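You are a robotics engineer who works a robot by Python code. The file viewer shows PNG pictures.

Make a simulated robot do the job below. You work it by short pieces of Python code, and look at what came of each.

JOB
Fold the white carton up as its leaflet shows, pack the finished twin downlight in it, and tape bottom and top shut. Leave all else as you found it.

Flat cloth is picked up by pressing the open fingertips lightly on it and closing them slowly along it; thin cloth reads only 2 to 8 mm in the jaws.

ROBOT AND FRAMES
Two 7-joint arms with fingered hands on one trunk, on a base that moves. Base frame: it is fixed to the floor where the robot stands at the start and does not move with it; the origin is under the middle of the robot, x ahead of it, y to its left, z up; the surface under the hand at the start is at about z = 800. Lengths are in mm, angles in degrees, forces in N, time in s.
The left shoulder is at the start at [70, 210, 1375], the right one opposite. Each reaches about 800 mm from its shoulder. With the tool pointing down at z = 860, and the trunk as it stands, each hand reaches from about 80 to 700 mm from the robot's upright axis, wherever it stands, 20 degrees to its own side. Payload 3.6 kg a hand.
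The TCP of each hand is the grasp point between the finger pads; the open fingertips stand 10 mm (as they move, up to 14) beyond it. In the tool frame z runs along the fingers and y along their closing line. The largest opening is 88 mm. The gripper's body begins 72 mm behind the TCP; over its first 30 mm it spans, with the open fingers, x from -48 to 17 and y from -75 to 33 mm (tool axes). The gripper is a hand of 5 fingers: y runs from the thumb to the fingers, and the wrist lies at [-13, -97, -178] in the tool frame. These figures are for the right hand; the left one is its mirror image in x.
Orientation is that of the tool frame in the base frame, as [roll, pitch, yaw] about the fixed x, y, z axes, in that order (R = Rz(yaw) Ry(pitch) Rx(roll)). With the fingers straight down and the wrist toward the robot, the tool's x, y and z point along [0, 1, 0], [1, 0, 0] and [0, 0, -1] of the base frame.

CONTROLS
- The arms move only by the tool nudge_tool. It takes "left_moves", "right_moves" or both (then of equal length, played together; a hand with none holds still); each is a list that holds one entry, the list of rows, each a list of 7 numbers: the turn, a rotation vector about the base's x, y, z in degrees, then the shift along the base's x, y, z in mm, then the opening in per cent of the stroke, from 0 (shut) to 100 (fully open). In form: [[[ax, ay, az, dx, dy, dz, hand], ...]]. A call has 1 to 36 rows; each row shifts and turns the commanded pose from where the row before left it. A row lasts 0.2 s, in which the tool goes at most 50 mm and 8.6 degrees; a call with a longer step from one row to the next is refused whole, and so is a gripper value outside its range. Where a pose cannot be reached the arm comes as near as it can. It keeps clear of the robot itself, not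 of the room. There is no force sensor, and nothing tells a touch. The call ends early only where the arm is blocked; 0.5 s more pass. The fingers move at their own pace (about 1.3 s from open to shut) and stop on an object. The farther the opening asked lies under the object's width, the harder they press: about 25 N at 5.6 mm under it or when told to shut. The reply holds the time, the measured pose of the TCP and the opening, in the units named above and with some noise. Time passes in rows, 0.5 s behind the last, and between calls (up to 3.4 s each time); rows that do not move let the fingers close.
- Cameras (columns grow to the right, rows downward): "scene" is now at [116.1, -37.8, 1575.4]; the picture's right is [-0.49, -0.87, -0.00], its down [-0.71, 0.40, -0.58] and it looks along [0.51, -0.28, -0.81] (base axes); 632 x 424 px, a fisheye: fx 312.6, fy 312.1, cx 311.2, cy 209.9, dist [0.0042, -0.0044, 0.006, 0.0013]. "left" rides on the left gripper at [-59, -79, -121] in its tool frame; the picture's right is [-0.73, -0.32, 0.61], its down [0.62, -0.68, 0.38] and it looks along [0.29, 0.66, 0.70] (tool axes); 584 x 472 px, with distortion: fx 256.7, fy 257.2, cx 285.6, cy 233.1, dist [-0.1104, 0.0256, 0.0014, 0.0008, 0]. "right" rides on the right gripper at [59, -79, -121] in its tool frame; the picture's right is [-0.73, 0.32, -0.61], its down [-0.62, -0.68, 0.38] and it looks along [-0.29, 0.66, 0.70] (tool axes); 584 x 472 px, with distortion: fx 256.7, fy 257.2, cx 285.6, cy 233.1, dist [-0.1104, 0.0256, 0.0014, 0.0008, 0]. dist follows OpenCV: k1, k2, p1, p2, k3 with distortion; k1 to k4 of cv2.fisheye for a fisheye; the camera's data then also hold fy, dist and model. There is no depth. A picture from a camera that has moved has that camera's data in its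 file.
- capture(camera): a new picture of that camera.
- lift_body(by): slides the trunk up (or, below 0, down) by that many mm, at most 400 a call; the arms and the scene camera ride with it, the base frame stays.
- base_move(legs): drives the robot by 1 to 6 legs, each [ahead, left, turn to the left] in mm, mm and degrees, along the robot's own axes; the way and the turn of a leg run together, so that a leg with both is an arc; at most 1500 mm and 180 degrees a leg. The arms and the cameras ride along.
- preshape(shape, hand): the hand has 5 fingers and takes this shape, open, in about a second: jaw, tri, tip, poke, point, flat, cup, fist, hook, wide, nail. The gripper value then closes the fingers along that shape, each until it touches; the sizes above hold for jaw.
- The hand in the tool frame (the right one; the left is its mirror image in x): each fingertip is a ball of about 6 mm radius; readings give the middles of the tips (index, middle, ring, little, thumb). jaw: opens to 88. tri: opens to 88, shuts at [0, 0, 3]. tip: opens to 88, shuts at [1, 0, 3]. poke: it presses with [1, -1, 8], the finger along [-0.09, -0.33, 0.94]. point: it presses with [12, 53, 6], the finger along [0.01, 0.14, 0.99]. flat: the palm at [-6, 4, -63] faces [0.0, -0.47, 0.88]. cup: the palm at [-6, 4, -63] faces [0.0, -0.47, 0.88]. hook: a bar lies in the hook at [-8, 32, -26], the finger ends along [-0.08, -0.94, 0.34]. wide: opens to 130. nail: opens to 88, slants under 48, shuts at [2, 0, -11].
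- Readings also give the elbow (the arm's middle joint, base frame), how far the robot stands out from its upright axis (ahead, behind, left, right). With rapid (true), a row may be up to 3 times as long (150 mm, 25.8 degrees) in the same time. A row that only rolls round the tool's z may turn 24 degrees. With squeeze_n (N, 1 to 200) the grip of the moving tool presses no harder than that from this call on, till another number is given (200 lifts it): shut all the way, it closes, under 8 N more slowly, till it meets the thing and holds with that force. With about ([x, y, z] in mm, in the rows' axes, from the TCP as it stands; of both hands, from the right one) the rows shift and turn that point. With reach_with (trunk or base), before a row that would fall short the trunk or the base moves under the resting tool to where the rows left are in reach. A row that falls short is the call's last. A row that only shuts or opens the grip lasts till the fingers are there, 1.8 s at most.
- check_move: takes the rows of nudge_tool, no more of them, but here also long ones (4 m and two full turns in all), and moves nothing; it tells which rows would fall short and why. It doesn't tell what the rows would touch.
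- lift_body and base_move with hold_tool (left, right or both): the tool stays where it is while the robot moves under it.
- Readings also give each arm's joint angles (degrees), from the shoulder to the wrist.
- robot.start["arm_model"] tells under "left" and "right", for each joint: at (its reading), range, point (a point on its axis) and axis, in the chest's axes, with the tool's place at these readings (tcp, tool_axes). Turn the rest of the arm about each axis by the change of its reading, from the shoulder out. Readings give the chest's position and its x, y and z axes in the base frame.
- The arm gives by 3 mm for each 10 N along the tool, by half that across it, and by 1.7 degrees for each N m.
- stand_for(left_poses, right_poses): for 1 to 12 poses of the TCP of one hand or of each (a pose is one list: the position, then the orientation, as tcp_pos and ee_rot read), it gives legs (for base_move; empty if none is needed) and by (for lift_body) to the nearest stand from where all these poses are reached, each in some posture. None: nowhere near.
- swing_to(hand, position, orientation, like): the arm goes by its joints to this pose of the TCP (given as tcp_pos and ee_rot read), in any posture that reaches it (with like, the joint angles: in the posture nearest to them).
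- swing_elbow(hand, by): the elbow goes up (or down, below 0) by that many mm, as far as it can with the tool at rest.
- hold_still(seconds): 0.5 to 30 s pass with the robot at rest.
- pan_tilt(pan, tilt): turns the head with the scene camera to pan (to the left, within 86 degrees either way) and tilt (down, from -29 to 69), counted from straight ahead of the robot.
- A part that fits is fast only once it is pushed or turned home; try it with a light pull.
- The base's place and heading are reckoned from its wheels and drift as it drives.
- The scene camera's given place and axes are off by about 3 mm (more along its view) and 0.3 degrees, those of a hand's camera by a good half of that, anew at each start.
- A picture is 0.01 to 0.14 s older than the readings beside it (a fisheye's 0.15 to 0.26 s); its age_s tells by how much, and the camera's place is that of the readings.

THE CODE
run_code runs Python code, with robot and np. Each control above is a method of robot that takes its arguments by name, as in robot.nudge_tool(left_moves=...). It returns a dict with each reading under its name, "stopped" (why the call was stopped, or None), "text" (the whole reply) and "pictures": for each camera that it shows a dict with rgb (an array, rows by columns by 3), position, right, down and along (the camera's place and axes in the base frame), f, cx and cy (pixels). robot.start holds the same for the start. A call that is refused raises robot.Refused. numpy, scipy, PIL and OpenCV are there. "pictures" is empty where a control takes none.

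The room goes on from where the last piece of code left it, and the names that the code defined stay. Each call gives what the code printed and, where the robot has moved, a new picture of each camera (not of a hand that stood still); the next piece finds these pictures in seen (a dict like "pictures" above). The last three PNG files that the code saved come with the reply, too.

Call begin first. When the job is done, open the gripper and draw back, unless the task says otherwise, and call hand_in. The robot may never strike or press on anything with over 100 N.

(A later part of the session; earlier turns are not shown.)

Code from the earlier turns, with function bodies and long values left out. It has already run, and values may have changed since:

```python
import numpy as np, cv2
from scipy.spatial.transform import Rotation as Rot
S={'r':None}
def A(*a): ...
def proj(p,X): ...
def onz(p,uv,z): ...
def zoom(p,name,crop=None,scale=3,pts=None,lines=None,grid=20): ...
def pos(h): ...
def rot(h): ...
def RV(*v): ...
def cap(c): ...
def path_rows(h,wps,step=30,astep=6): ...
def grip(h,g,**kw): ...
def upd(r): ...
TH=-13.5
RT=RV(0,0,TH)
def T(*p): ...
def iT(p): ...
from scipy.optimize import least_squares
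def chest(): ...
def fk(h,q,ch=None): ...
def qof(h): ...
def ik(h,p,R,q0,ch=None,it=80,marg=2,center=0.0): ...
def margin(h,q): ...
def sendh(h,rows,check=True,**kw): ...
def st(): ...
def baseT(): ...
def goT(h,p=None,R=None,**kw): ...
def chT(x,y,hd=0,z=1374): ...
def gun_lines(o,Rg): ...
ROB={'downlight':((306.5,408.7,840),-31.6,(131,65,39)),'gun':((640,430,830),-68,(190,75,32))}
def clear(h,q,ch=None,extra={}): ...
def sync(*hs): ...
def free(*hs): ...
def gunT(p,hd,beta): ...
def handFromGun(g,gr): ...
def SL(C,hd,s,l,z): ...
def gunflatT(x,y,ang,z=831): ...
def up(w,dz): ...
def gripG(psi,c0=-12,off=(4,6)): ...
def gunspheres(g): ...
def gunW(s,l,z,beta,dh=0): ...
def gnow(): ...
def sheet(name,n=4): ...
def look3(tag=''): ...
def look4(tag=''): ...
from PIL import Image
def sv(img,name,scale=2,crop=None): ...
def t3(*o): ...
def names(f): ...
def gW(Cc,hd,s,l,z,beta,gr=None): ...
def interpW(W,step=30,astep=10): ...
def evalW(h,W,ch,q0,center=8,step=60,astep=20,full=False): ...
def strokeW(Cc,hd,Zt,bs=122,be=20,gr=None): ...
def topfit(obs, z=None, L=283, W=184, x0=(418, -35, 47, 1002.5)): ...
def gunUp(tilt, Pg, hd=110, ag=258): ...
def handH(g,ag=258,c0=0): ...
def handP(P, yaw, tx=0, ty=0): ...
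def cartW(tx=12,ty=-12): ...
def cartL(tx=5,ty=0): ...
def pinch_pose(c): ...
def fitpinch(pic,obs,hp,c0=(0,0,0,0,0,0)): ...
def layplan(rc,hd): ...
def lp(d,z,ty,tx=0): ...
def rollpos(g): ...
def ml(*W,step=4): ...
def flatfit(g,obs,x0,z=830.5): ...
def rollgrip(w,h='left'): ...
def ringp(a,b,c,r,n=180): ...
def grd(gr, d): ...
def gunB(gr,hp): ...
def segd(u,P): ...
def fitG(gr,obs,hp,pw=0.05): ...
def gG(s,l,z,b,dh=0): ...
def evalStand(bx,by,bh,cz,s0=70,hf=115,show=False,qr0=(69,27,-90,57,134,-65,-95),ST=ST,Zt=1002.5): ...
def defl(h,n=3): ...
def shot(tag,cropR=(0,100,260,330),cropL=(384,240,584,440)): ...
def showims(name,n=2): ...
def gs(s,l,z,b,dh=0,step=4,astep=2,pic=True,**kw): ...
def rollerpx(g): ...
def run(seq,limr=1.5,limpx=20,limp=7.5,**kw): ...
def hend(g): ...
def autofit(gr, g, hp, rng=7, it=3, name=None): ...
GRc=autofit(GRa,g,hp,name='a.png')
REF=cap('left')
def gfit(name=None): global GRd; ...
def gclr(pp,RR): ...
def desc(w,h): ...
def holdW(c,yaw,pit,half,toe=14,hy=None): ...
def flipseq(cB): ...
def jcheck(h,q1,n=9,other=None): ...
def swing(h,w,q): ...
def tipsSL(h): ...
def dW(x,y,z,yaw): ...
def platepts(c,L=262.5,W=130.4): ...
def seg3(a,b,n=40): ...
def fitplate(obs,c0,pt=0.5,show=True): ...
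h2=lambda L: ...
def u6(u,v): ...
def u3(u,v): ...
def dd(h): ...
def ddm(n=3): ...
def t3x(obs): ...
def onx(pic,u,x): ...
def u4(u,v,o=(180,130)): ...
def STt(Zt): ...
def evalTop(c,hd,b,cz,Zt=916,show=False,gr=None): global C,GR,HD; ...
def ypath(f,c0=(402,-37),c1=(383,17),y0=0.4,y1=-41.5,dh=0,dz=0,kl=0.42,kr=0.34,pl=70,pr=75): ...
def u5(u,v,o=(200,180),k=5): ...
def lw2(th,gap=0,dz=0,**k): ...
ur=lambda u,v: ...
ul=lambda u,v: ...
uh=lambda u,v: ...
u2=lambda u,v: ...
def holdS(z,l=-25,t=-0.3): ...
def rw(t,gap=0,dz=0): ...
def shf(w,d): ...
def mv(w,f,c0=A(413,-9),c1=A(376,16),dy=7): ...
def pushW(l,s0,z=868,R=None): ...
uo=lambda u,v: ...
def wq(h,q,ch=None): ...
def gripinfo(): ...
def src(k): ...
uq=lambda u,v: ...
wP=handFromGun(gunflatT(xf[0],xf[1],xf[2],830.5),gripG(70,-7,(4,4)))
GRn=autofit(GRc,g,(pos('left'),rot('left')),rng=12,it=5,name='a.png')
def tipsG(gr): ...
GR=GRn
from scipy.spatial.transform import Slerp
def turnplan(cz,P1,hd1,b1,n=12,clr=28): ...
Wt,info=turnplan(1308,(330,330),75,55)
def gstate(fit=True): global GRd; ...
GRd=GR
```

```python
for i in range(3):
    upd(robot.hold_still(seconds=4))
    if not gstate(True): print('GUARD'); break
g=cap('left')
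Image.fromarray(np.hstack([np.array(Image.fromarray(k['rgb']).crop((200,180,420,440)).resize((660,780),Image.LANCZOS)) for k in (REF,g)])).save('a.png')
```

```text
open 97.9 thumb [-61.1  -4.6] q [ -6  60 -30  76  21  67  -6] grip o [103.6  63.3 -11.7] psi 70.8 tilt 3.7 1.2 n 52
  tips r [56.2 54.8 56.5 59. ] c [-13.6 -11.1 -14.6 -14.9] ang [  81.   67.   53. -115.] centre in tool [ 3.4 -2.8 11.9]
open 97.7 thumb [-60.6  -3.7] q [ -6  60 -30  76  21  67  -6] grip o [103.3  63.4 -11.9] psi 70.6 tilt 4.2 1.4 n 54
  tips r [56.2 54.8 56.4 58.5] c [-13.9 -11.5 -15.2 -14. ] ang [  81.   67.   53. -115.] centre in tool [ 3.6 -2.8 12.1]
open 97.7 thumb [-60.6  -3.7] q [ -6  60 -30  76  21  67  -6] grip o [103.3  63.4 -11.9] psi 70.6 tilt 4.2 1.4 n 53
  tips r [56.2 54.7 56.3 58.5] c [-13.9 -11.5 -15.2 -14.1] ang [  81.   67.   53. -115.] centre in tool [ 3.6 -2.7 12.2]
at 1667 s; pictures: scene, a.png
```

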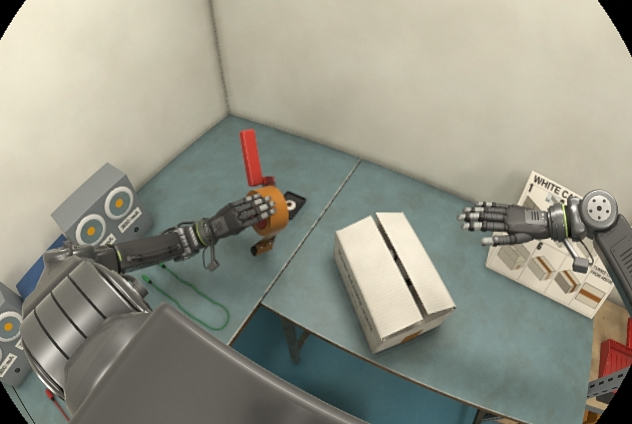

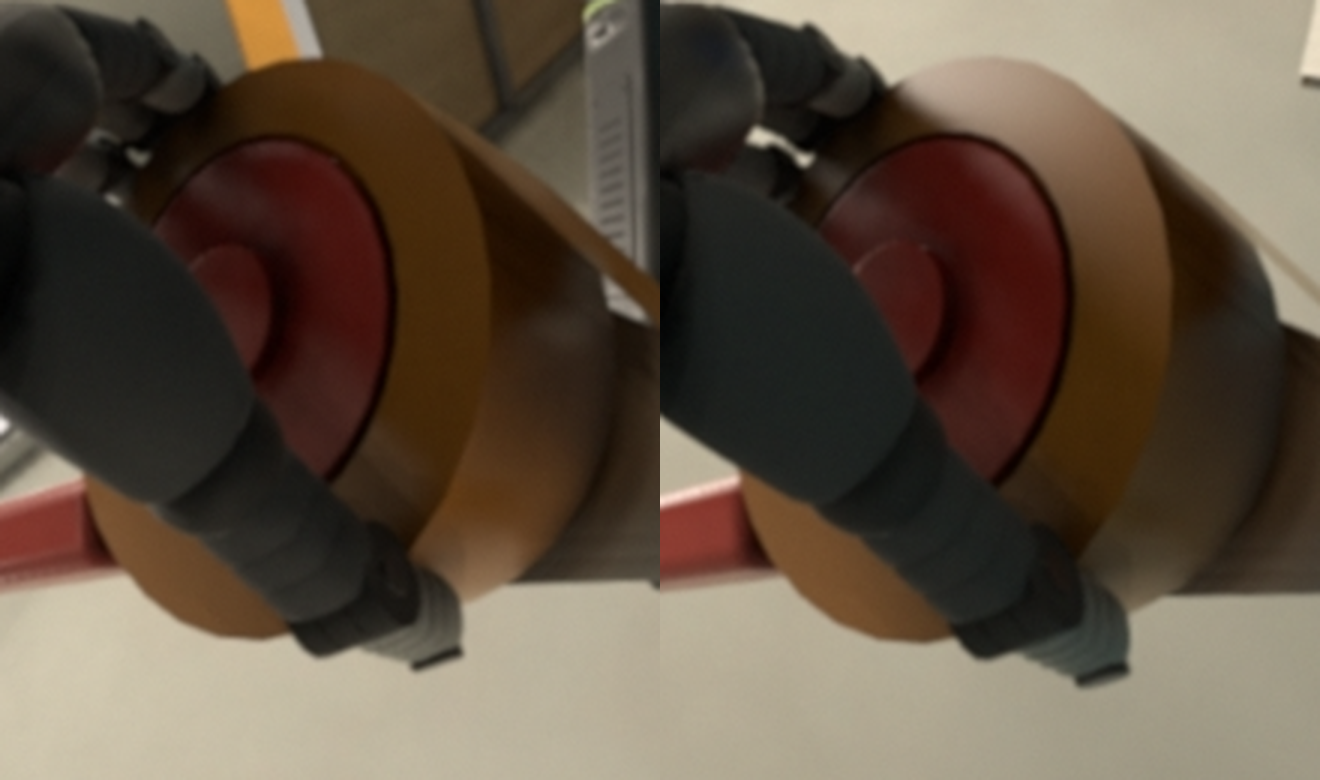

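```python
GR=GRd
ch=chT(*baseT(),1190)
w0=(iT(pos('left')),rot('left'))
q,e=ik('left',T(*w0[0]),w0[1],qof('left'),ch,center=0); print(np.round(q),e,clear('left',q,ch)[:2])
seqG=[(70,190,900,52,14),(60,150,975,56,6),(20,0,985,62,0),(-100,0,980,80,0),(-185,0,965,98,-1),(-186,0,915,112,-2),(-180,0,868,124,-2.5),(-170,0,858,150,-2.5)]
print(gnow())
Wg=[gunW(*k) for k in seqG]
res=evalW('left',[w0]+Wg,ch,q,center=3,full=True,step=70,astep=12)
for k in res:
    pp,RR,_=fk('left',k[0],ch); print(np.round(iT(pp)).astype(int),np.round(k[0]).astype(int),round(k[1],1),'m',round(k[2]),'body',round(k[3]),clear('left',k[0],ch)[0],gclr(pp,RR))
```

```text
[-22.  80. -16.  99.  39.  58. -12.] 5.002342845493187e-07 [(80, 'tableL', 'cam'), (122, 'table', 'cam')]
{'s': np.float64(191.4), 'l': np.float64(269.2), 'z': np.float64(851.2), 'beta': np.float64(53.5), 'open': 97.7}
[330 332 971] [-22  80 -16  99  39  58 -12] 0.0 m 23 body 324 (80, 'tableL', 'cam') [364.  27. 108.]
[305 272 995] [-25  77 -15 108  41  60 -20] 0.0 m 21 body 285 (86, 'tableL', 'cam') [399.  51.  85.]
[ 279  213 1020] [-22  69 -18 117  37  59 -25] 0.0 m 22 body 229 (85, 'tableL', 'fore') [433.  79.  66.]
[ 289  192 1058] [-17  72 -17 121  37  54 -21] 0.0 m 23 body 233 (124, 'tableL', 'fore') [418. 116.  50.]
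[ 300  172 1096] [ -9  73 -18 123  36  48 -16] 0.0 m 21 body 239 (165, 'tableL', 'fore') [403. 154.  56.]
[ 325  126 1099] [  8  63 -29 121  27  39 -10] 0.0 m 23 body 224 (134, 'carton', 'cam') [378. 157.  43.]
[ 351   79 1103] [ 21  54 -38 117  20  33  -6] 0.0 m 27 body 217 (96, 'carton', 'cam') [352. 161.  47.]
[ 376   33 1106] [ 31  47 -46 112  14  30  -4] 0.0 m 32 body 217 (70, 'carton', 'cam') [327. 164.  50.]
[ 341   -6 1102] [ 29  45 -48 119  10  23  -9] 0.0 m 25 body 187 (67, 'carton', 'cam') [373. 161.  47.]
[ 306  -45 1097] [ 29  42 -52 125   6  15 -14] 0.0 m 19 body 156 (65, 'carton', 'cam') [420. 159.  45.]
[ 270  -83 1093] [ 30  39 -57 129   0   7 -19] 0.0 m 15 body 125 (65, 'carton', 'cam') [463. 159.  45.]
[ 230 -126 1076] [ 33  35 -67 132  -6  -2 -24] 0.0 m 12 body 96 (56, 'carton', 'cam') [499. 150.  36.]
[ 190 -169 1058] [ 37  28 -78 133 -11 -13 -30] 0.0 m 11 body 71 (66, 'carton', 'cam') [528. 144.  46.]
[ 182 -176 1023] [ 38  28 -83 130 -14 -13 -34] 0.0 m 14 body 68 (50, 'carton', 'cam') [528. 118.  30.]
[ 175 -183  987] [ 38  28 -87 127 -17 -13 -38] 0.0 m 17 body 63 (43, 'carton', 'cam') [529.  94.  25.]
[ 172 -185  953] [ 38  27 -90 124 -19 -13 -42] 0.0 m 20 body 60 (40, 'carton', 'cam') [527.  70.  21.]
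[ 169 -187  918] [ 37  27 -93 120 -22 -13 -46] 0.0 m 24 body 57 (38, 'carton', 'cam') [525.  47.  18.]
[ 169 -187  897] [ 41  25 -98 119 -21 -18 -50] 0.0 m 25 body 53 (34, 'carton', 'cam') [521.  38.  12.]
[ 168 -188  876] [  44   24 -103  117  -20  -23  -56] 0.0 m 27 body 48 (31, 'carton', 'cam') [519.  17.   9.]
[ 168 -188  855] [  45   22 -106  116  -19  -29  -62] 0.0 m 28 body 41 (31, 'carton', 'cam') [519.  -4.   8.]
at 1667 s; pictures: none, as the robot has not moved
```

```python
free('right')
sendh('right',path_rows('right',[(T(*(iT(pos('right'))+A(20,-90,10))),rot('right'))],step=15))
upd(robot.lift_body(by=float(1190-chest()[0][2]),hold_tool='left'))
free(); gstate(False)
upd(robot.pan_tilt(pan=2,tilt=42))
for k in seqG[:2]:
    w=gunW(*k); sendh('left',path_rows('left',[(T(*w[0]),w[1])],step=8,astep=2))
    if not gstate(True): print('GUARD'); break
st()
g=cap('scene'); sv(g,'a.png',4,crop=(170,130,450,370)); gr_=cap('right'); sv(gr_,'b.png',3,crop=(0,100,340,400))
```

```text
open 97.8 thumb [-60.6  -3.7] q [-28  83 -13 100  42  61 -14] 
open 97.2 thumb [-60.6  -3.7] q [-25  70 -16 117  37  60 -25] grip o [103.5  63.  -14.5] psi 70.5 tilt 3.5 1.1 n 51
  tips r [56.4 54.5 56.2 58.7] c [-15.6 -13.7 -17.2 -16.9] ang [  81.   67.   52. -115.] centre in tool [ 3.2 -2.4 14.6]
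open 97.4 thumb [-61.4  -2.8] q [-14  74 -14 125  38  49 -18] grip o [103.9  62.2 -15.1] psi 71.7 tilt 5.5 1.1 n 53
  tips r [55.9 53.9 55.1 60.1] c [-16.9 -14.6 -17.5 -16.6] ang [  82.   67.   52. -114.] centre in tool [ 2.  -1.9 15.4]
left T [ 299.9  174.1 1096. ] z [ 0.83 -0.55  0.06] y [-0.37 -0.47  0.8 ] open 97.4 wide q [-14  74 -14 125  38  49 -18] elbT [ -47.  478. 1097.]
right T [ 408.1 -226.9  980. ] z [-0.03  0.24 -0.97] y [-0.09  0.97  0.24] open 0.2 flat q [ 72  52 -73  78 128 -75 -77] elbT [ 156. -459. 1134.]
baseT [-122.95  -26.33] hd 0.4 chest z 1190.5 t 1679.6
at 1680 s; pictures: scene, right, left, a.png, b.png
```

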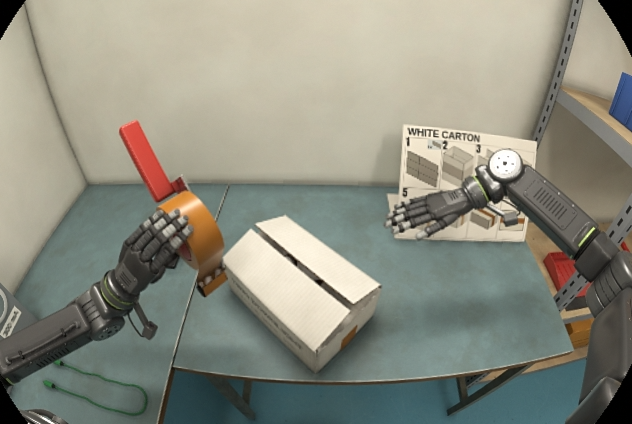

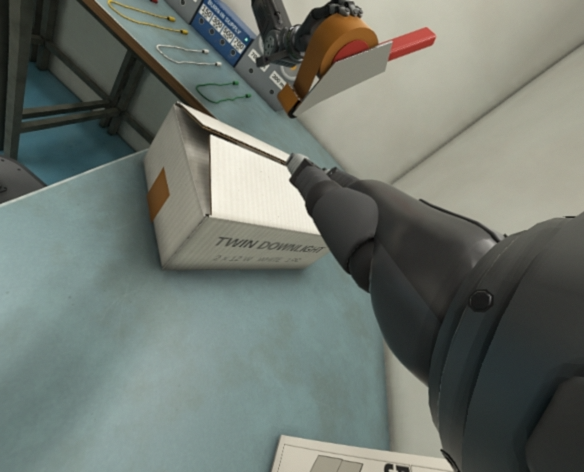

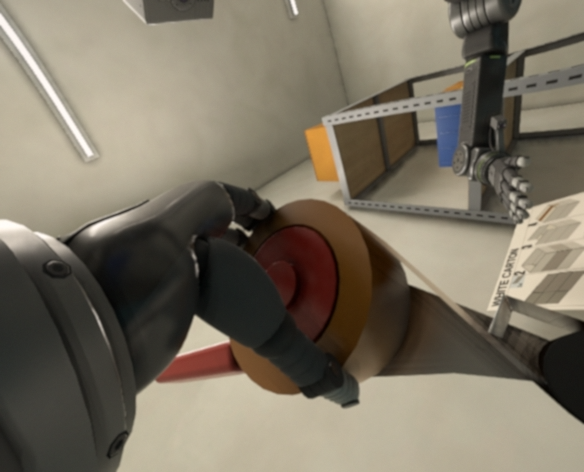

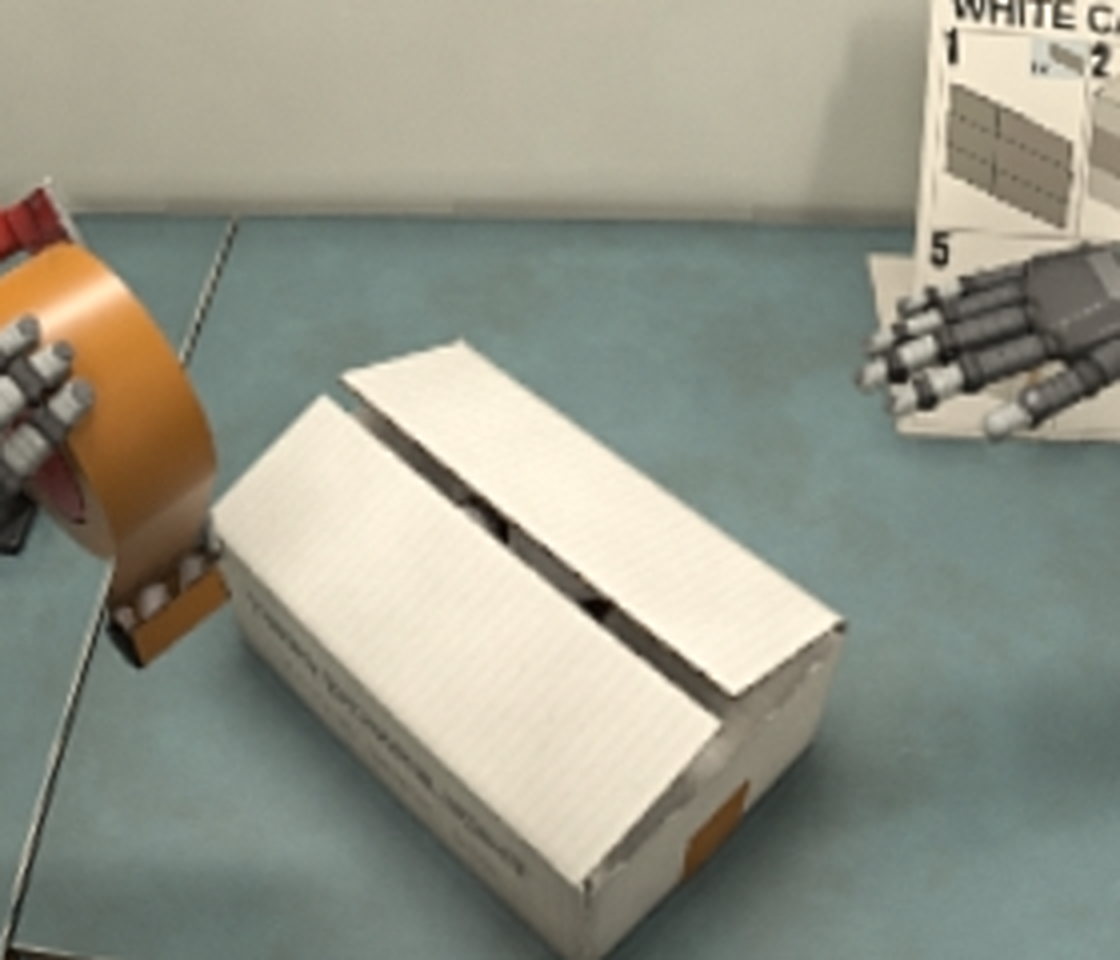

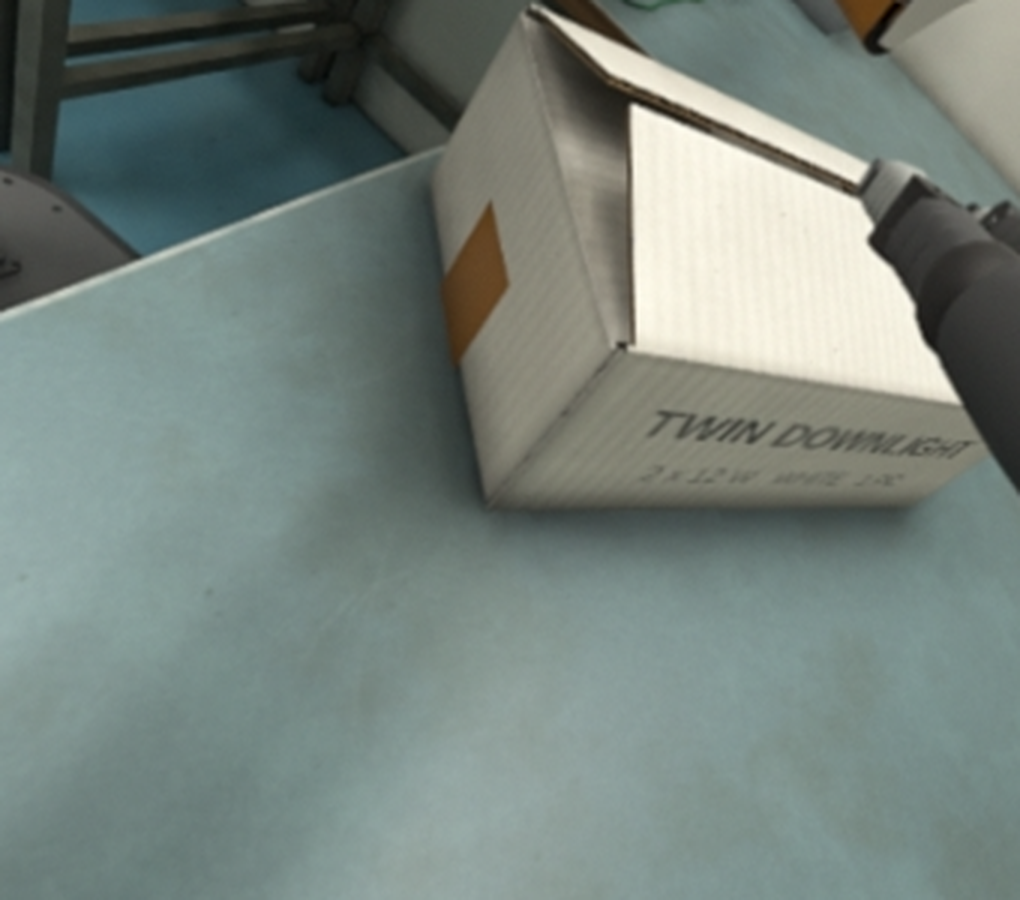

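```python
uo=lambda u,v:u5(u,v,(170,130),4); ur=lambda u,v:u5(u,v,(0,100),3)
x0=topfit([(g,[uo(587,883),uo(207,517),uo(462,340),uo(849,625)])],z=908,L=283,W=184,x0=(380,15,47,910))
def ptfit(obs,x0):
    def f(c):
        return np.concatenate([np.ravel(proj(p,T(*SL(c[:2],c[2],*X))))[:2]-np.array(u) for p,X,u in obs])
    s=least_squares(f,x0); print(np.round(s.x,1),np.round(s.fun,1)); return s.x
x1=ptfit([(gr_,(-141.5,92,912),ur(529,8)),(gr_,(-141.5,-92,912),ur(619,347)),(gr_,(-141.5,-92,803),ur(490,508)),(gr_,(141.5,-92,803),ur(912,505)),(gr_,(-141.5,92,803),ur(433,180))],(376,15,47))
for u in ((492,202),(508,282)): 
    p0=iT(np.array(gr_['position']));d=iT(onz(gr_,ur(*u),700))-p0; Sv=SL((0,0),x1[2],1,0,0); t=(-141.5-(p0-np.r_[x1[:2],0])@Sv)/(d@Sv); P=p0+d*t
    print('bottom tail corner',np.round(RV(0,0,-x1[2])@(P-np.r_[x1[:2],0]),1))
```

```text
top [384.2  18.3  47.3 907.8] res [ 0.1 -0.1 -1.1 -1.2 -0.1  1.   1.   0.  -0.2]
[375.   18.8  47. ] [ 0.3 -0.  -0.   0.6 -1.3 -0.2  0.6 -1.4  0.7  0.4]
bottom tail corner [-141.5   28.6  853.7]
bottom tail corner [-141.5  -17.1  854.3]
at 1680 s; pictures: none, as the robot has not moved
```

```python
C=A(378.5,17.3);HD=47.2;ROB['carton']=((C[0],C[1],872),HD,(142,92.5,70)); Zt=915.0
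GR=GRd
for k in [(20,10,980,62,0),(-100,0,975,80,0),(-180,0,965,97,-1)]:
    w=gunW(*k); sendh('left',path_rows('left',[(T(*w[0]),w[1])],step=8,astep=2))
    if not gstate(True) or GRd[0][2]<-18.5: print('GUARD'); break
print(gnow())
```

```text
open 97.3 thumb [-61.3  -4.6] q [ 27  49 -43 115  14  31  -6] grip o [103.8  64.3 -14.4] psi 72.2 tilt 5.4 1.2 n 52
  tips r [56.6 55.9 56.9 58. ] c [-15.  -13.9 -17.6 -17.6] ang [  83.   69.   54. -113.] centre in tool [ 2.9 -3.9 14.6]
open 96.3 thumb [-61.3  -4.6] q [ 27  40 -56 131  -1   8 -20] grip o [104.6  63.8 -14.8] psi 70.8 tilt 4.8 0.5 n 53
  tips r [56.7 55.7 57.  58.2] c [-15.2 -13.7 -17.2 -18.7] ang [  81.   66.   51. -113.] centre in tool [ 2.1 -3.5 15. ]
open 97.1 thumb [-61.3  -4.6] q [ 35  31 -76 135 -12 -11 -31] grip o [104.7  63.5 -16.5] psi 71.3 tilt 6.6 0.9 n 56
  tips r [57.2 55.5 56.8 58.4] c [-17.3 -16.  -20.  -20.1] ang [  80.   67.   52. -113.] centre in tool [ 1.2 -3.3 16.7]
{'s': np.float64(-178.5), 'l': np.float64(0.5), 'z': np.float64(964.4), 'beta': np.float64(97.5), 'open': 97.1}
at 1693 s; pictures: scene, left
```

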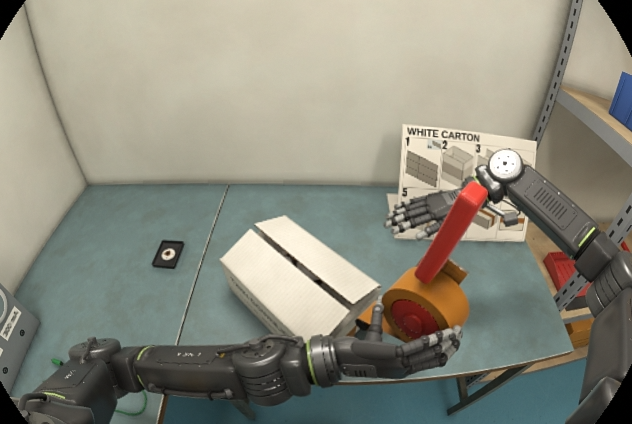

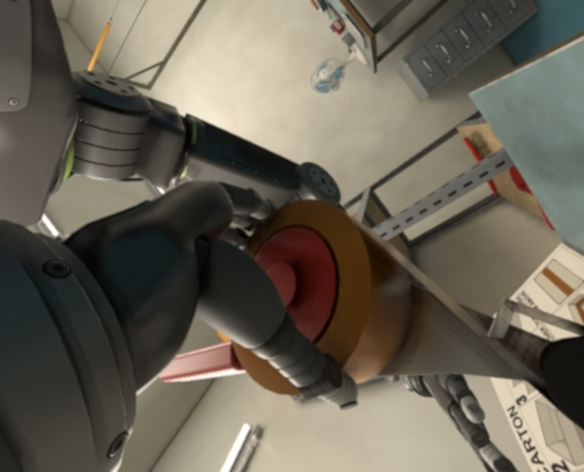

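```python
g=cap('left')
Image.fromarray(np.hstack([np.array(Image.fromarray(k['rgb']).crop((200,180,420,440)).resize((660,780),Image.LANCZOS)) for k in (REF,g)])).save('a.png')
gh=cap('scene'); sv(gh,'b.png',8,crop=(350,255,480,375))
grR=autofit(GRc,REF,(T(0,0,0),np.eye(3)),rng=8,it=0) if False else None
print(np.round(S['r']['left_fingertips'],1).tolist())
```

```text
[[-5.9, 53.4, -0.6], [7.4, 52.2, 2.2], [22.3, 50.5, -0.1], [36.2, 48.5, -15.8], [-0.4, -61.3, -4.6]]
at 1693 s; pictures: a.png, b.png
```

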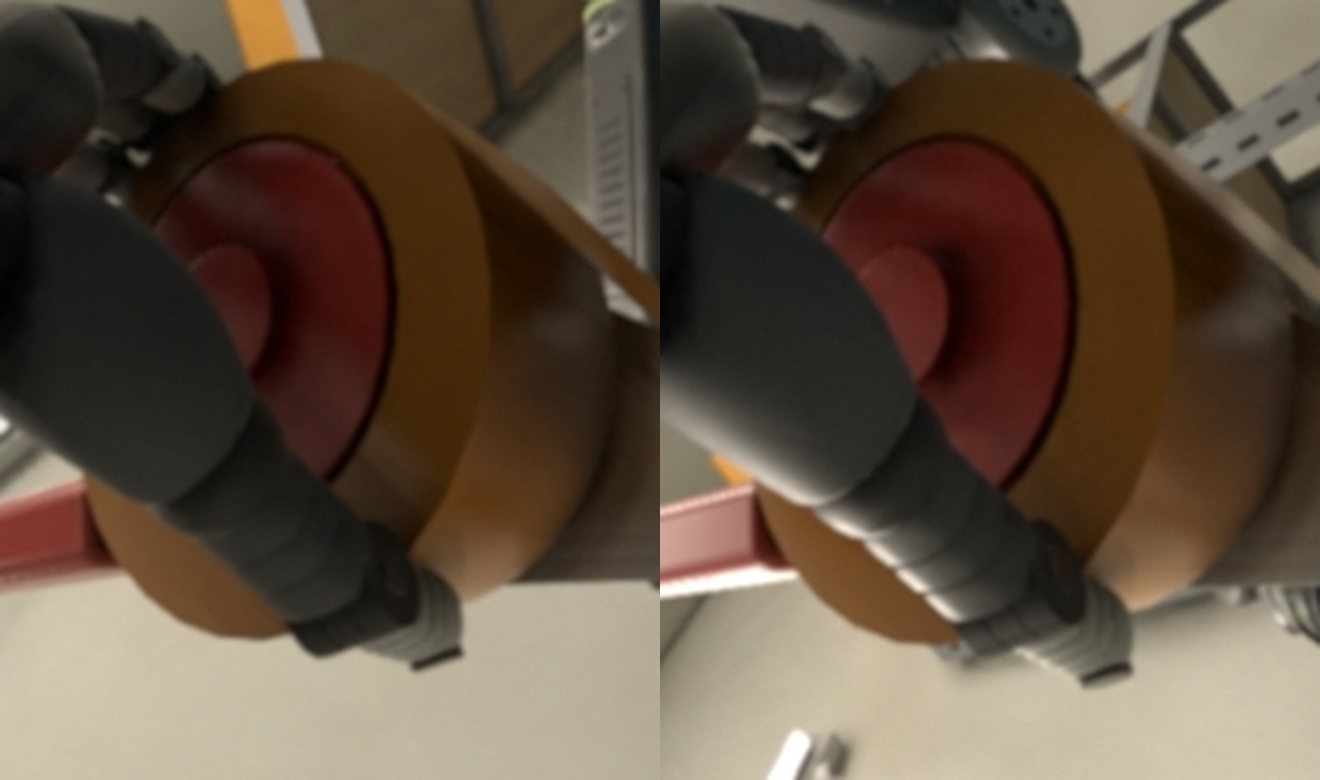

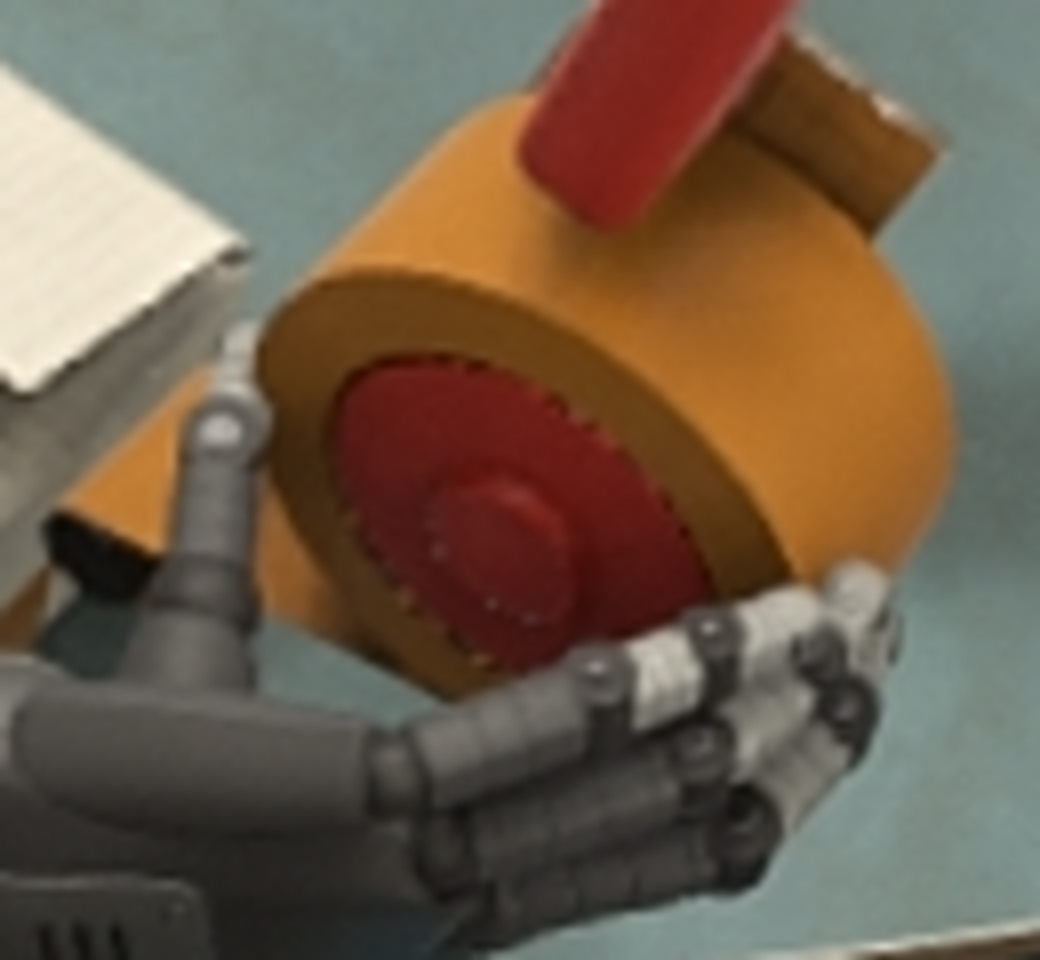

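```python
GR=GRd
for k in [(-100,0,972,82,0),(20,10,975,64,0),(60,150,965,56,6),(70,190,890,52,14)]:
    w=gunW(*k); sendh('left',path_rows('left',[(T(*w[0]),w[1])],step=9,astep=2.5))
    gstate(True)
print(gnow())
```

```text
open 97.1 thumb [-61.3  -4.6] q [ 26  40 -56 131  -4   8 -21] grip o [103.3  63.6 -16.1] psi 71.2 tilt 6.5 -0.1 n 56
  tips r [54.9 55.  56.1 58.8] c [-15.6 -14.6 -18.6 -20.7] ang [  82.   68.   53. -114.] centre in tool [ 2.7 -2.7 16.5]
open 97.2 thumb [-61.3  -4.6] q [ 25  49 -42 115  14  31  -8] grip o [104.1  65.7 -14.9] psi 71.2 tilt 6.5 0.9 n 57
  tips r [57.4 57.3 58.2 56.7] c [-14.8 -14.4 -18.4 -18.4] ang [  83.   68.   53. -114.] centre in tool [ 2.8 -5.2 15.2]
open 96.9 thumb [-61.3  -4.6] q [-16  72 -13 123  35  50 -19] grip o [104.8  62.6 -16.5] psi 71.1 tilt 7.1 0.3 n 52
  tips r [54.5 54.6 56.1 59.3] c [-15.7 -15.5 -19.6 -20.7] ang [  80.   66.   51. -113.] centre in tool [ 0.7 -2.3 16.7]
open 96.9 thumb [-61.3  -4.6] q [-26  65 -14 116  34  60 -24] grip o [103.2  64.7 -15.6] psi 71.5 tilt 6.8 0.4 n 55
  tips r [56.4 56.  57.  57.9] c [-15.5 -14.7 -18.5 -19.7] ang [  81.   69.   54. -114.] centre in tool [ 3.1 -3.9 16.1]
{'s': np.float64(67.6), 'l': np.float64(188.8), 'z': np.float64(891.2), 'beta': np.float64(52.7), 'open': 96.9}
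at 1707 s; pictures: scene, left
```

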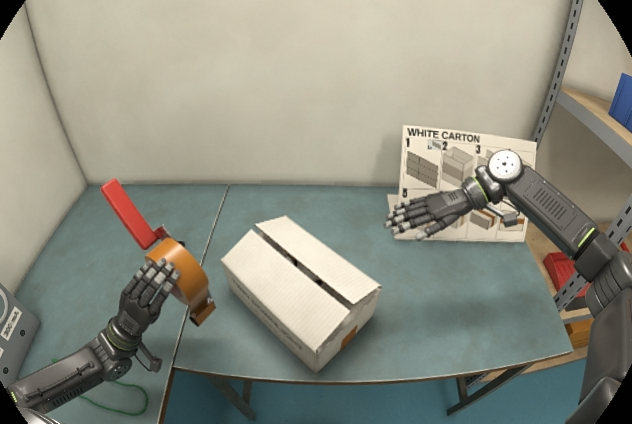

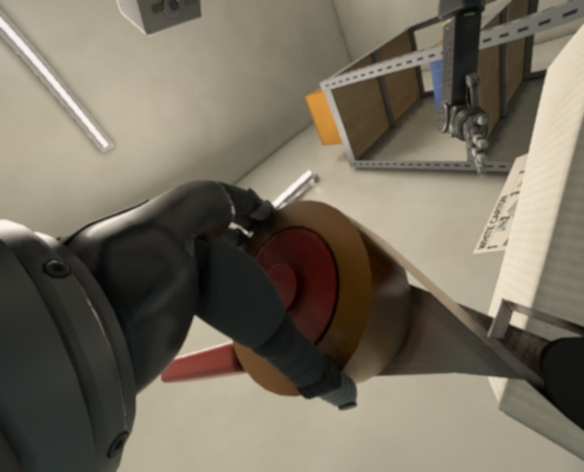

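```python
GR=GRd
w=Wt[9]; sendh('left',path_rows('left',[(T(*w[0]),w[1])],step=8,astep=2)); gstate(False)
upd(robot.lift_body(by=float(1300-chest()[0][2]),hold_tool='left')); free('left'); gstate(False)
gP=gunflatT(305,330,-19,830.5); wD=handFromGun(gP,GR)
R0=rot('left');sl=Slerp([0,1],Rot.from_matrix([R0,wD[1]]));p0=iT(pos('left'));Wd=[]
for f in np.linspace(0,1,11)[1:]:
    R=sl(f).as_matrix(); p=np.r_[p0[:2]*(1-f)+wD[0][:2]*f,900.]
    o,Rg=gunB(GR,(T(*p),R)); low=min(c[2]-r for c,r in gunspheres((iT(o),RV(0,0,-TH)@Rg)))
    p[2]+=802+22*(1-f)-8*f-low; Wd.append((p,R))
print(np.round([w[0] for w in Wd]).tolist(),np.round(wD[0]))
print(np.round(evalW('left',[(p0,R0)]+Wd,chest(),qof('left'),center=3),1))
for i,w in enumerate(Wd):
    sendh('left',path_rows('left',[(T(*w[0]),w[1])],step=7,astep=2.5))
    if i%3==2: gstate(True)
gstate(True)
```

```text
open 95.2 thumb [-60.9  -2.4] q [-33  81  -7 100  41  59 -14] 
open 95.1 thumb [-60.9  -2.4] q [ -9  60 -26  78  20  65  -6] 
[[325.0, 332.0, 962.0], [322.0, 332.0, 955.0], [320.0, 331.0, 946.0], [317.0, 330.0, 935.0], [314.0, 330.0, 922.0], [311.0, 329.0, 908.0], [308.0, 328.0, 892.0], [306.0, 328.0, 877.0], [303.0, 327.0, 874.0], [300.0, 326.0, 872.0]] [300. 326. 846.]
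[  0.   16.8 289.7]
open 94.8 thumb [-60.4  -3.1] q [ -5  72 -34  85  10  50   6] grip o [104.2  64.4 -16.6] psi 72.2 tilt 9.9 -0.8 n 55
  tips r [56.6 56.1 58.  56.8] c [-14.7 -14.9 -19.3 -20.4] ang [  82.   68.   54. -113.] centre in tool [ 1.  -3.6 17.1]
open 94.9 thumb [-60.4  -3.1] q [ 13  74 -50  85 -18  43  34] grip o [103.   64.6 -17. ] psi 72.6 tilt 10.1 -1.8 n 52
  tips r [56.6 55.9 57.4 56.9] c [-14.3 -14.5 -19.4 -21.8] ang [  84.   70.   56. -114.] centre in tool [ 1.9 -3.2 17.8]
open 94.9 thumb [-60.4  -3.1] q [ 32  70 -65  83 -51  48  67] grip o [103.8  64.4 -17.1] psi 72.7 tilt 10.0 -2.4 n 51
  tips r [56.4 55.9 57.6 56.8] c [-13.8 -14.1 -18.9 -22.5] ang [  83.   69.   56. -113.] centre in tool [ 1.1 -3.  17.7]
open 94.8 thumb [-59.1  -1. ] q [ 38  68 -68  83 -61  54  76] grip o [102.9  62.7 -15.7] psi 71.5 tilt 11.2 -2.0 n 54
  tips r [54.6 54.  55.6 57.6] c [-12.6 -13.1 -16.5 -18.5] ang [  83.   68.   53. -114.] centre in tool [ 1.5 -1.2 16.3]
at 1726 s; pictures: scene, right, left
```

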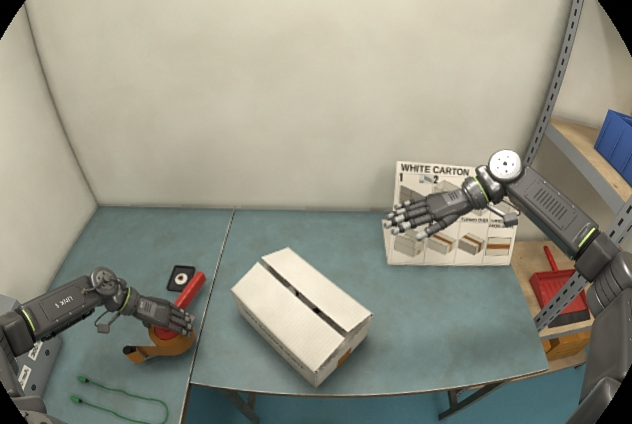

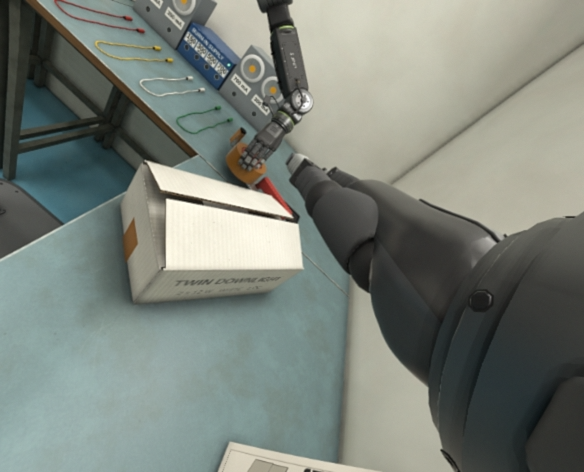

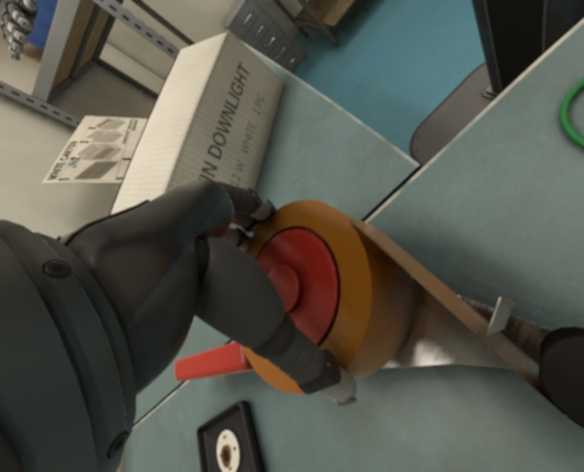

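```python
GR=GRd
wD=handFromGun(gP,GR); sync('left')
goT('left',*up(wD,12),step=5,astep=2); goT('left',*up(wD,0.5),step=3); print(dd('left'))
grip('left',100); free('left')
wP=handFromGun(gP,gripG(70,-7,(4,6.5)))
goT('left',*up(wD,45),step=10); goT('left',*up(wP,100),step=15)
g=cap('left')
o,Rg=gP
zoom(g,'a.png',crop=(170,200,584,450),scale=2.8,lines=gun_lines(T(*o),RT@Rg),grid=20)
```

```text
(array([-0.1, -0.9,  0.4]), array([ 0.2,  0.1, -0.1]))
at 1733 s; pictures: scene, left, a.png
```

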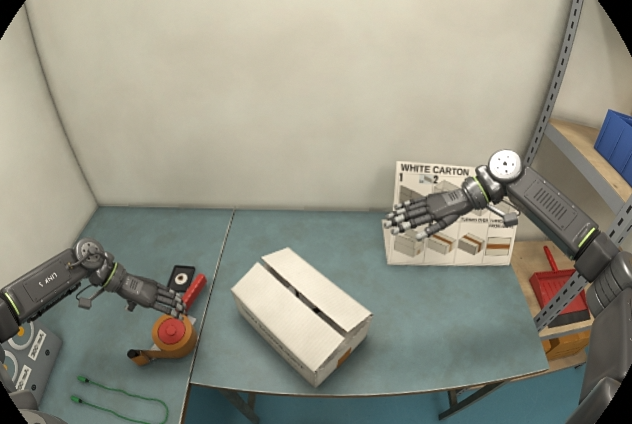

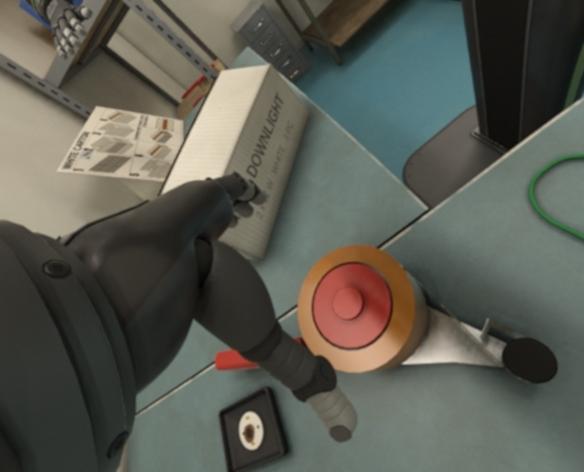

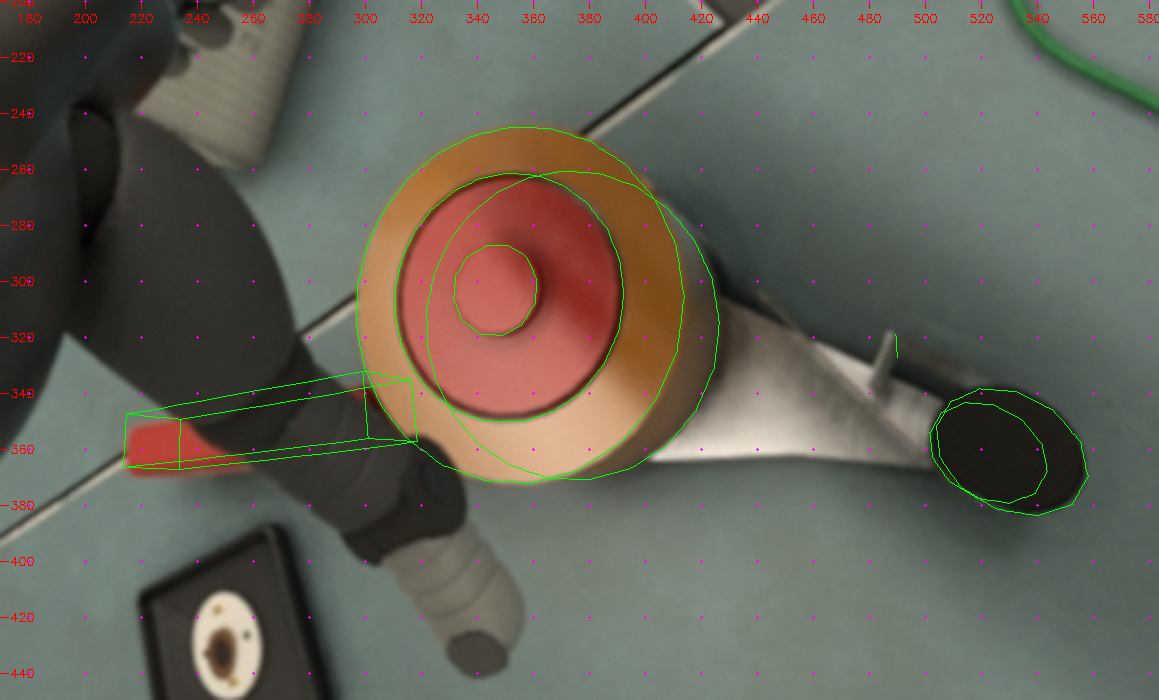

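```python
sync('left')
goT('left',*up(wP,35),step=20); goT('left',*wP,step=8)
grip('left',0); upd(robot.hold_still(seconds=1.5)); gripinfo(); print(dd('left'))
upd(robot.hold_still(seconds=1.5)); gripinfo()
ft=np.array(S['r']['left_fingertips'])
if ft[1,1]-ft[4,1]<116.5:
    goT('left',*up(wP,6),step=2); gripinfo()
    goT('left',*up(wP,14),step=3); gripinfo()
    upd(robot.hold_still(seconds=2)); gripinfo()
g=cap('left'); GRd=autofit(gripG(70,-11,(4,1)),g,(pos('left'),rot('left')),rng=10,it=5,name='a.png'); tipsG(GRd)
```

```text
104.3 [[-6.0, 57.0, -4.0], [10.0, 57.0, -2.0], [23.0, 55.0, -3.0], [-1.0, -57.0, -1.0]]
(array([ 0.7, -2.7,  1.9]), array([-0.5, -0. , -0.2]))
103.3 [[-6.0, 57.0, -4.0], [9.0, 56.0, 0.0], [24.0, 55.0, -3.0], [1.0, -58.0, -3.0]]
102.5 [[-6.0, 56.0, -3.0], [9.0, 55.0, 0.0], [24.0, 53.0, -2.0], [-1.0, -58.0, -3.0]]
102.4 [[-5.0, 56.0, -3.0], [9.0, 55.0, 0.0], [24.0, 53.0, -2.0], [-0.0, -59.0, -2.0]]
102.4 [[-5.0, 55.0, -2.0], [9.0, 55.0, 0.0], [24.0, 52.0, -2.0], [-0.0, -59.0, -2.0]]
grip o [106.4  60.7  -9.9] psi 71.3 tilt 2.7 1.6 n 58
  tips r [56.6 56.4 58.3 58. ] c [-13.4 -11.7 -14.  -10.6] ang [  77.   63.   47. -110.] centre in tool [ 0.2 -1.2  9.9]
at 1744 s; pictures: scene, left, a.png
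```

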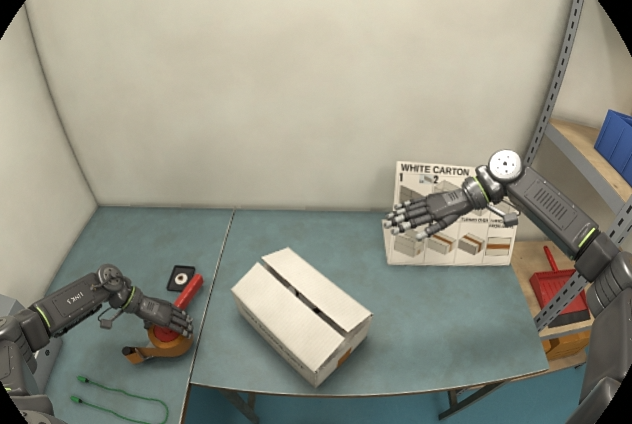

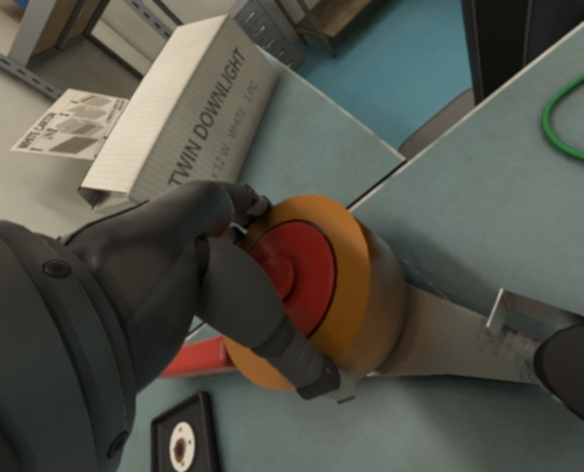

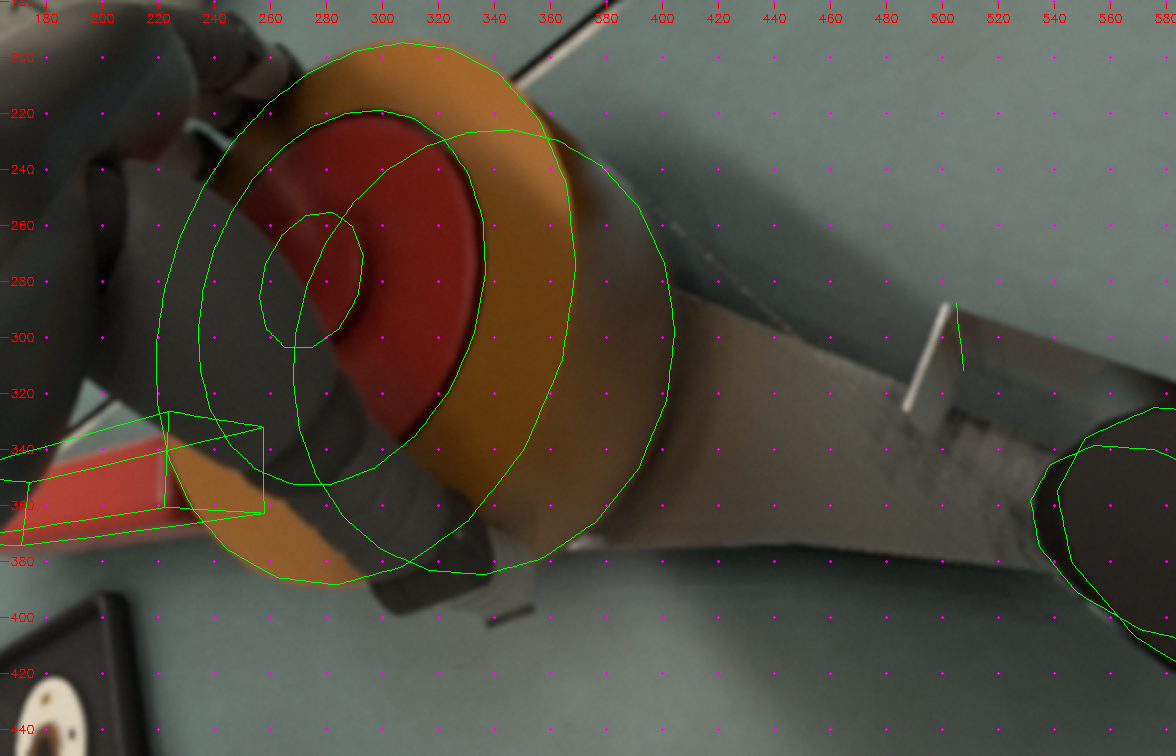

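```python
GR=GRd
Wt,info=turnplan(1300,(330,330),75,55)
goT('left',*up(wP,35),step=5)
ok=True
for seg in (Wt[:3],Wt[3:6],Wt[6:10]):
    sendh('left',path_rows('left',[(T(*w[0]),w[1]) for w in seg],step=7,astep=2.5))
    if not gstate(True): print('GUARD'); ok=False; break
if ok:
    GR=GRd
    upd(robot.lift_body(by=float(1190-chest()[0][2]),hold_tool='left')); free('left'); gstate(True)
    w=gunW(70,190,900,52,14); sendh('left',path_rows('left',[(T(*w[0]),w[1])],step=8,astep=2)); gstate(True)
    st()
```

```text
open 101.2 thumb [-59.1  -3. ] q [ 24  75 -56  85 -34  46  55] grip o [105.5  61.9 -10.3] psi 71.3 tilt 4.8 3.1 n 52
  tips r [58.6 57.7 58.8 57.4] c [-14.4 -13.5 -15.5 -10. ] ang [  79.   64.   51. -111.] centre in tool [ 1.  -2.4 10.3]
open 101.3 thumb [-59.6  -2.6] q [  3  78 -42  88   4  46  16] grip o [107.   62.7 -10.6] psi 71.2 tilt 5.7 2.1 n 56
  tips r [59.7 59.1 60.4 56.6] c [-13.6 -13.  -15.2 -10.9] ang [  78.   63.   50. -111.] centre in tool [-0.3 -3.4 10.5]
open 101.2 thumb [-60.1  -3.3] q [ -6  64 -34  79  25  67 -12] grip o [105.5  61.2 -11.1] psi 71.0 tilt 6.8 2.3 n 56
  tips r [56.9 55.6 58.2 59.1] c [-14.7 -13.2 -16.4 -11.9] ang [  79.   65.   50. -112.] centre in tool [ 0.4 -1.6 11.2]
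open 101.2 thumb [-60.1  -3.3] q [-20  86 -24 100  46  63 -20] grip o [105.1  61.7 -10.8] psi 70.8 tilt 7.6 2.0 n 56
  tips r [57.3 55.8 58.3 58.9] c [-14.  -12.7 -16.1 -11.9] ang [  80.   65.   50. -112.] centre in tool [ 0.8 -1.8 11. ]
open 101.3 thumb [-60.1  -3.3] q [-18  72 -25 115  41  65 -30] grip o [105.2  61.2 -11.8] psi 71.1 tilt 7.2 1.8 n 53
  tips r [56.9 55.5 56.8 59.2] c [-14.9 -14.4 -16.4 -13.1] ang [  80.   64.   49. -112.] centre in tool [ 0.4 -1.4 11.9]
left T [ 284.1  217.8 1022.1] z [ 0.91 -0.41  0.1 ] y [-0.3  -0.46  0.83] open 101.3 wide q [-18  72 -25 115  41  65 -30] elbT [ -59.  474. 1085.]
right T [ 409.  -227.7  981.7] z [-0.03  0.24 -0.97] y [-0.09  0.97  0.24] open 0.2 flat q [ 72  52 -73  78 128 -75 -77] elbT [ 155. -460. 1138.]
baseT [-122.95  -26.33] hd 0.4 chest z 1193.0 t 1760.9
at 1761 s; pictures: scene, right, left
```

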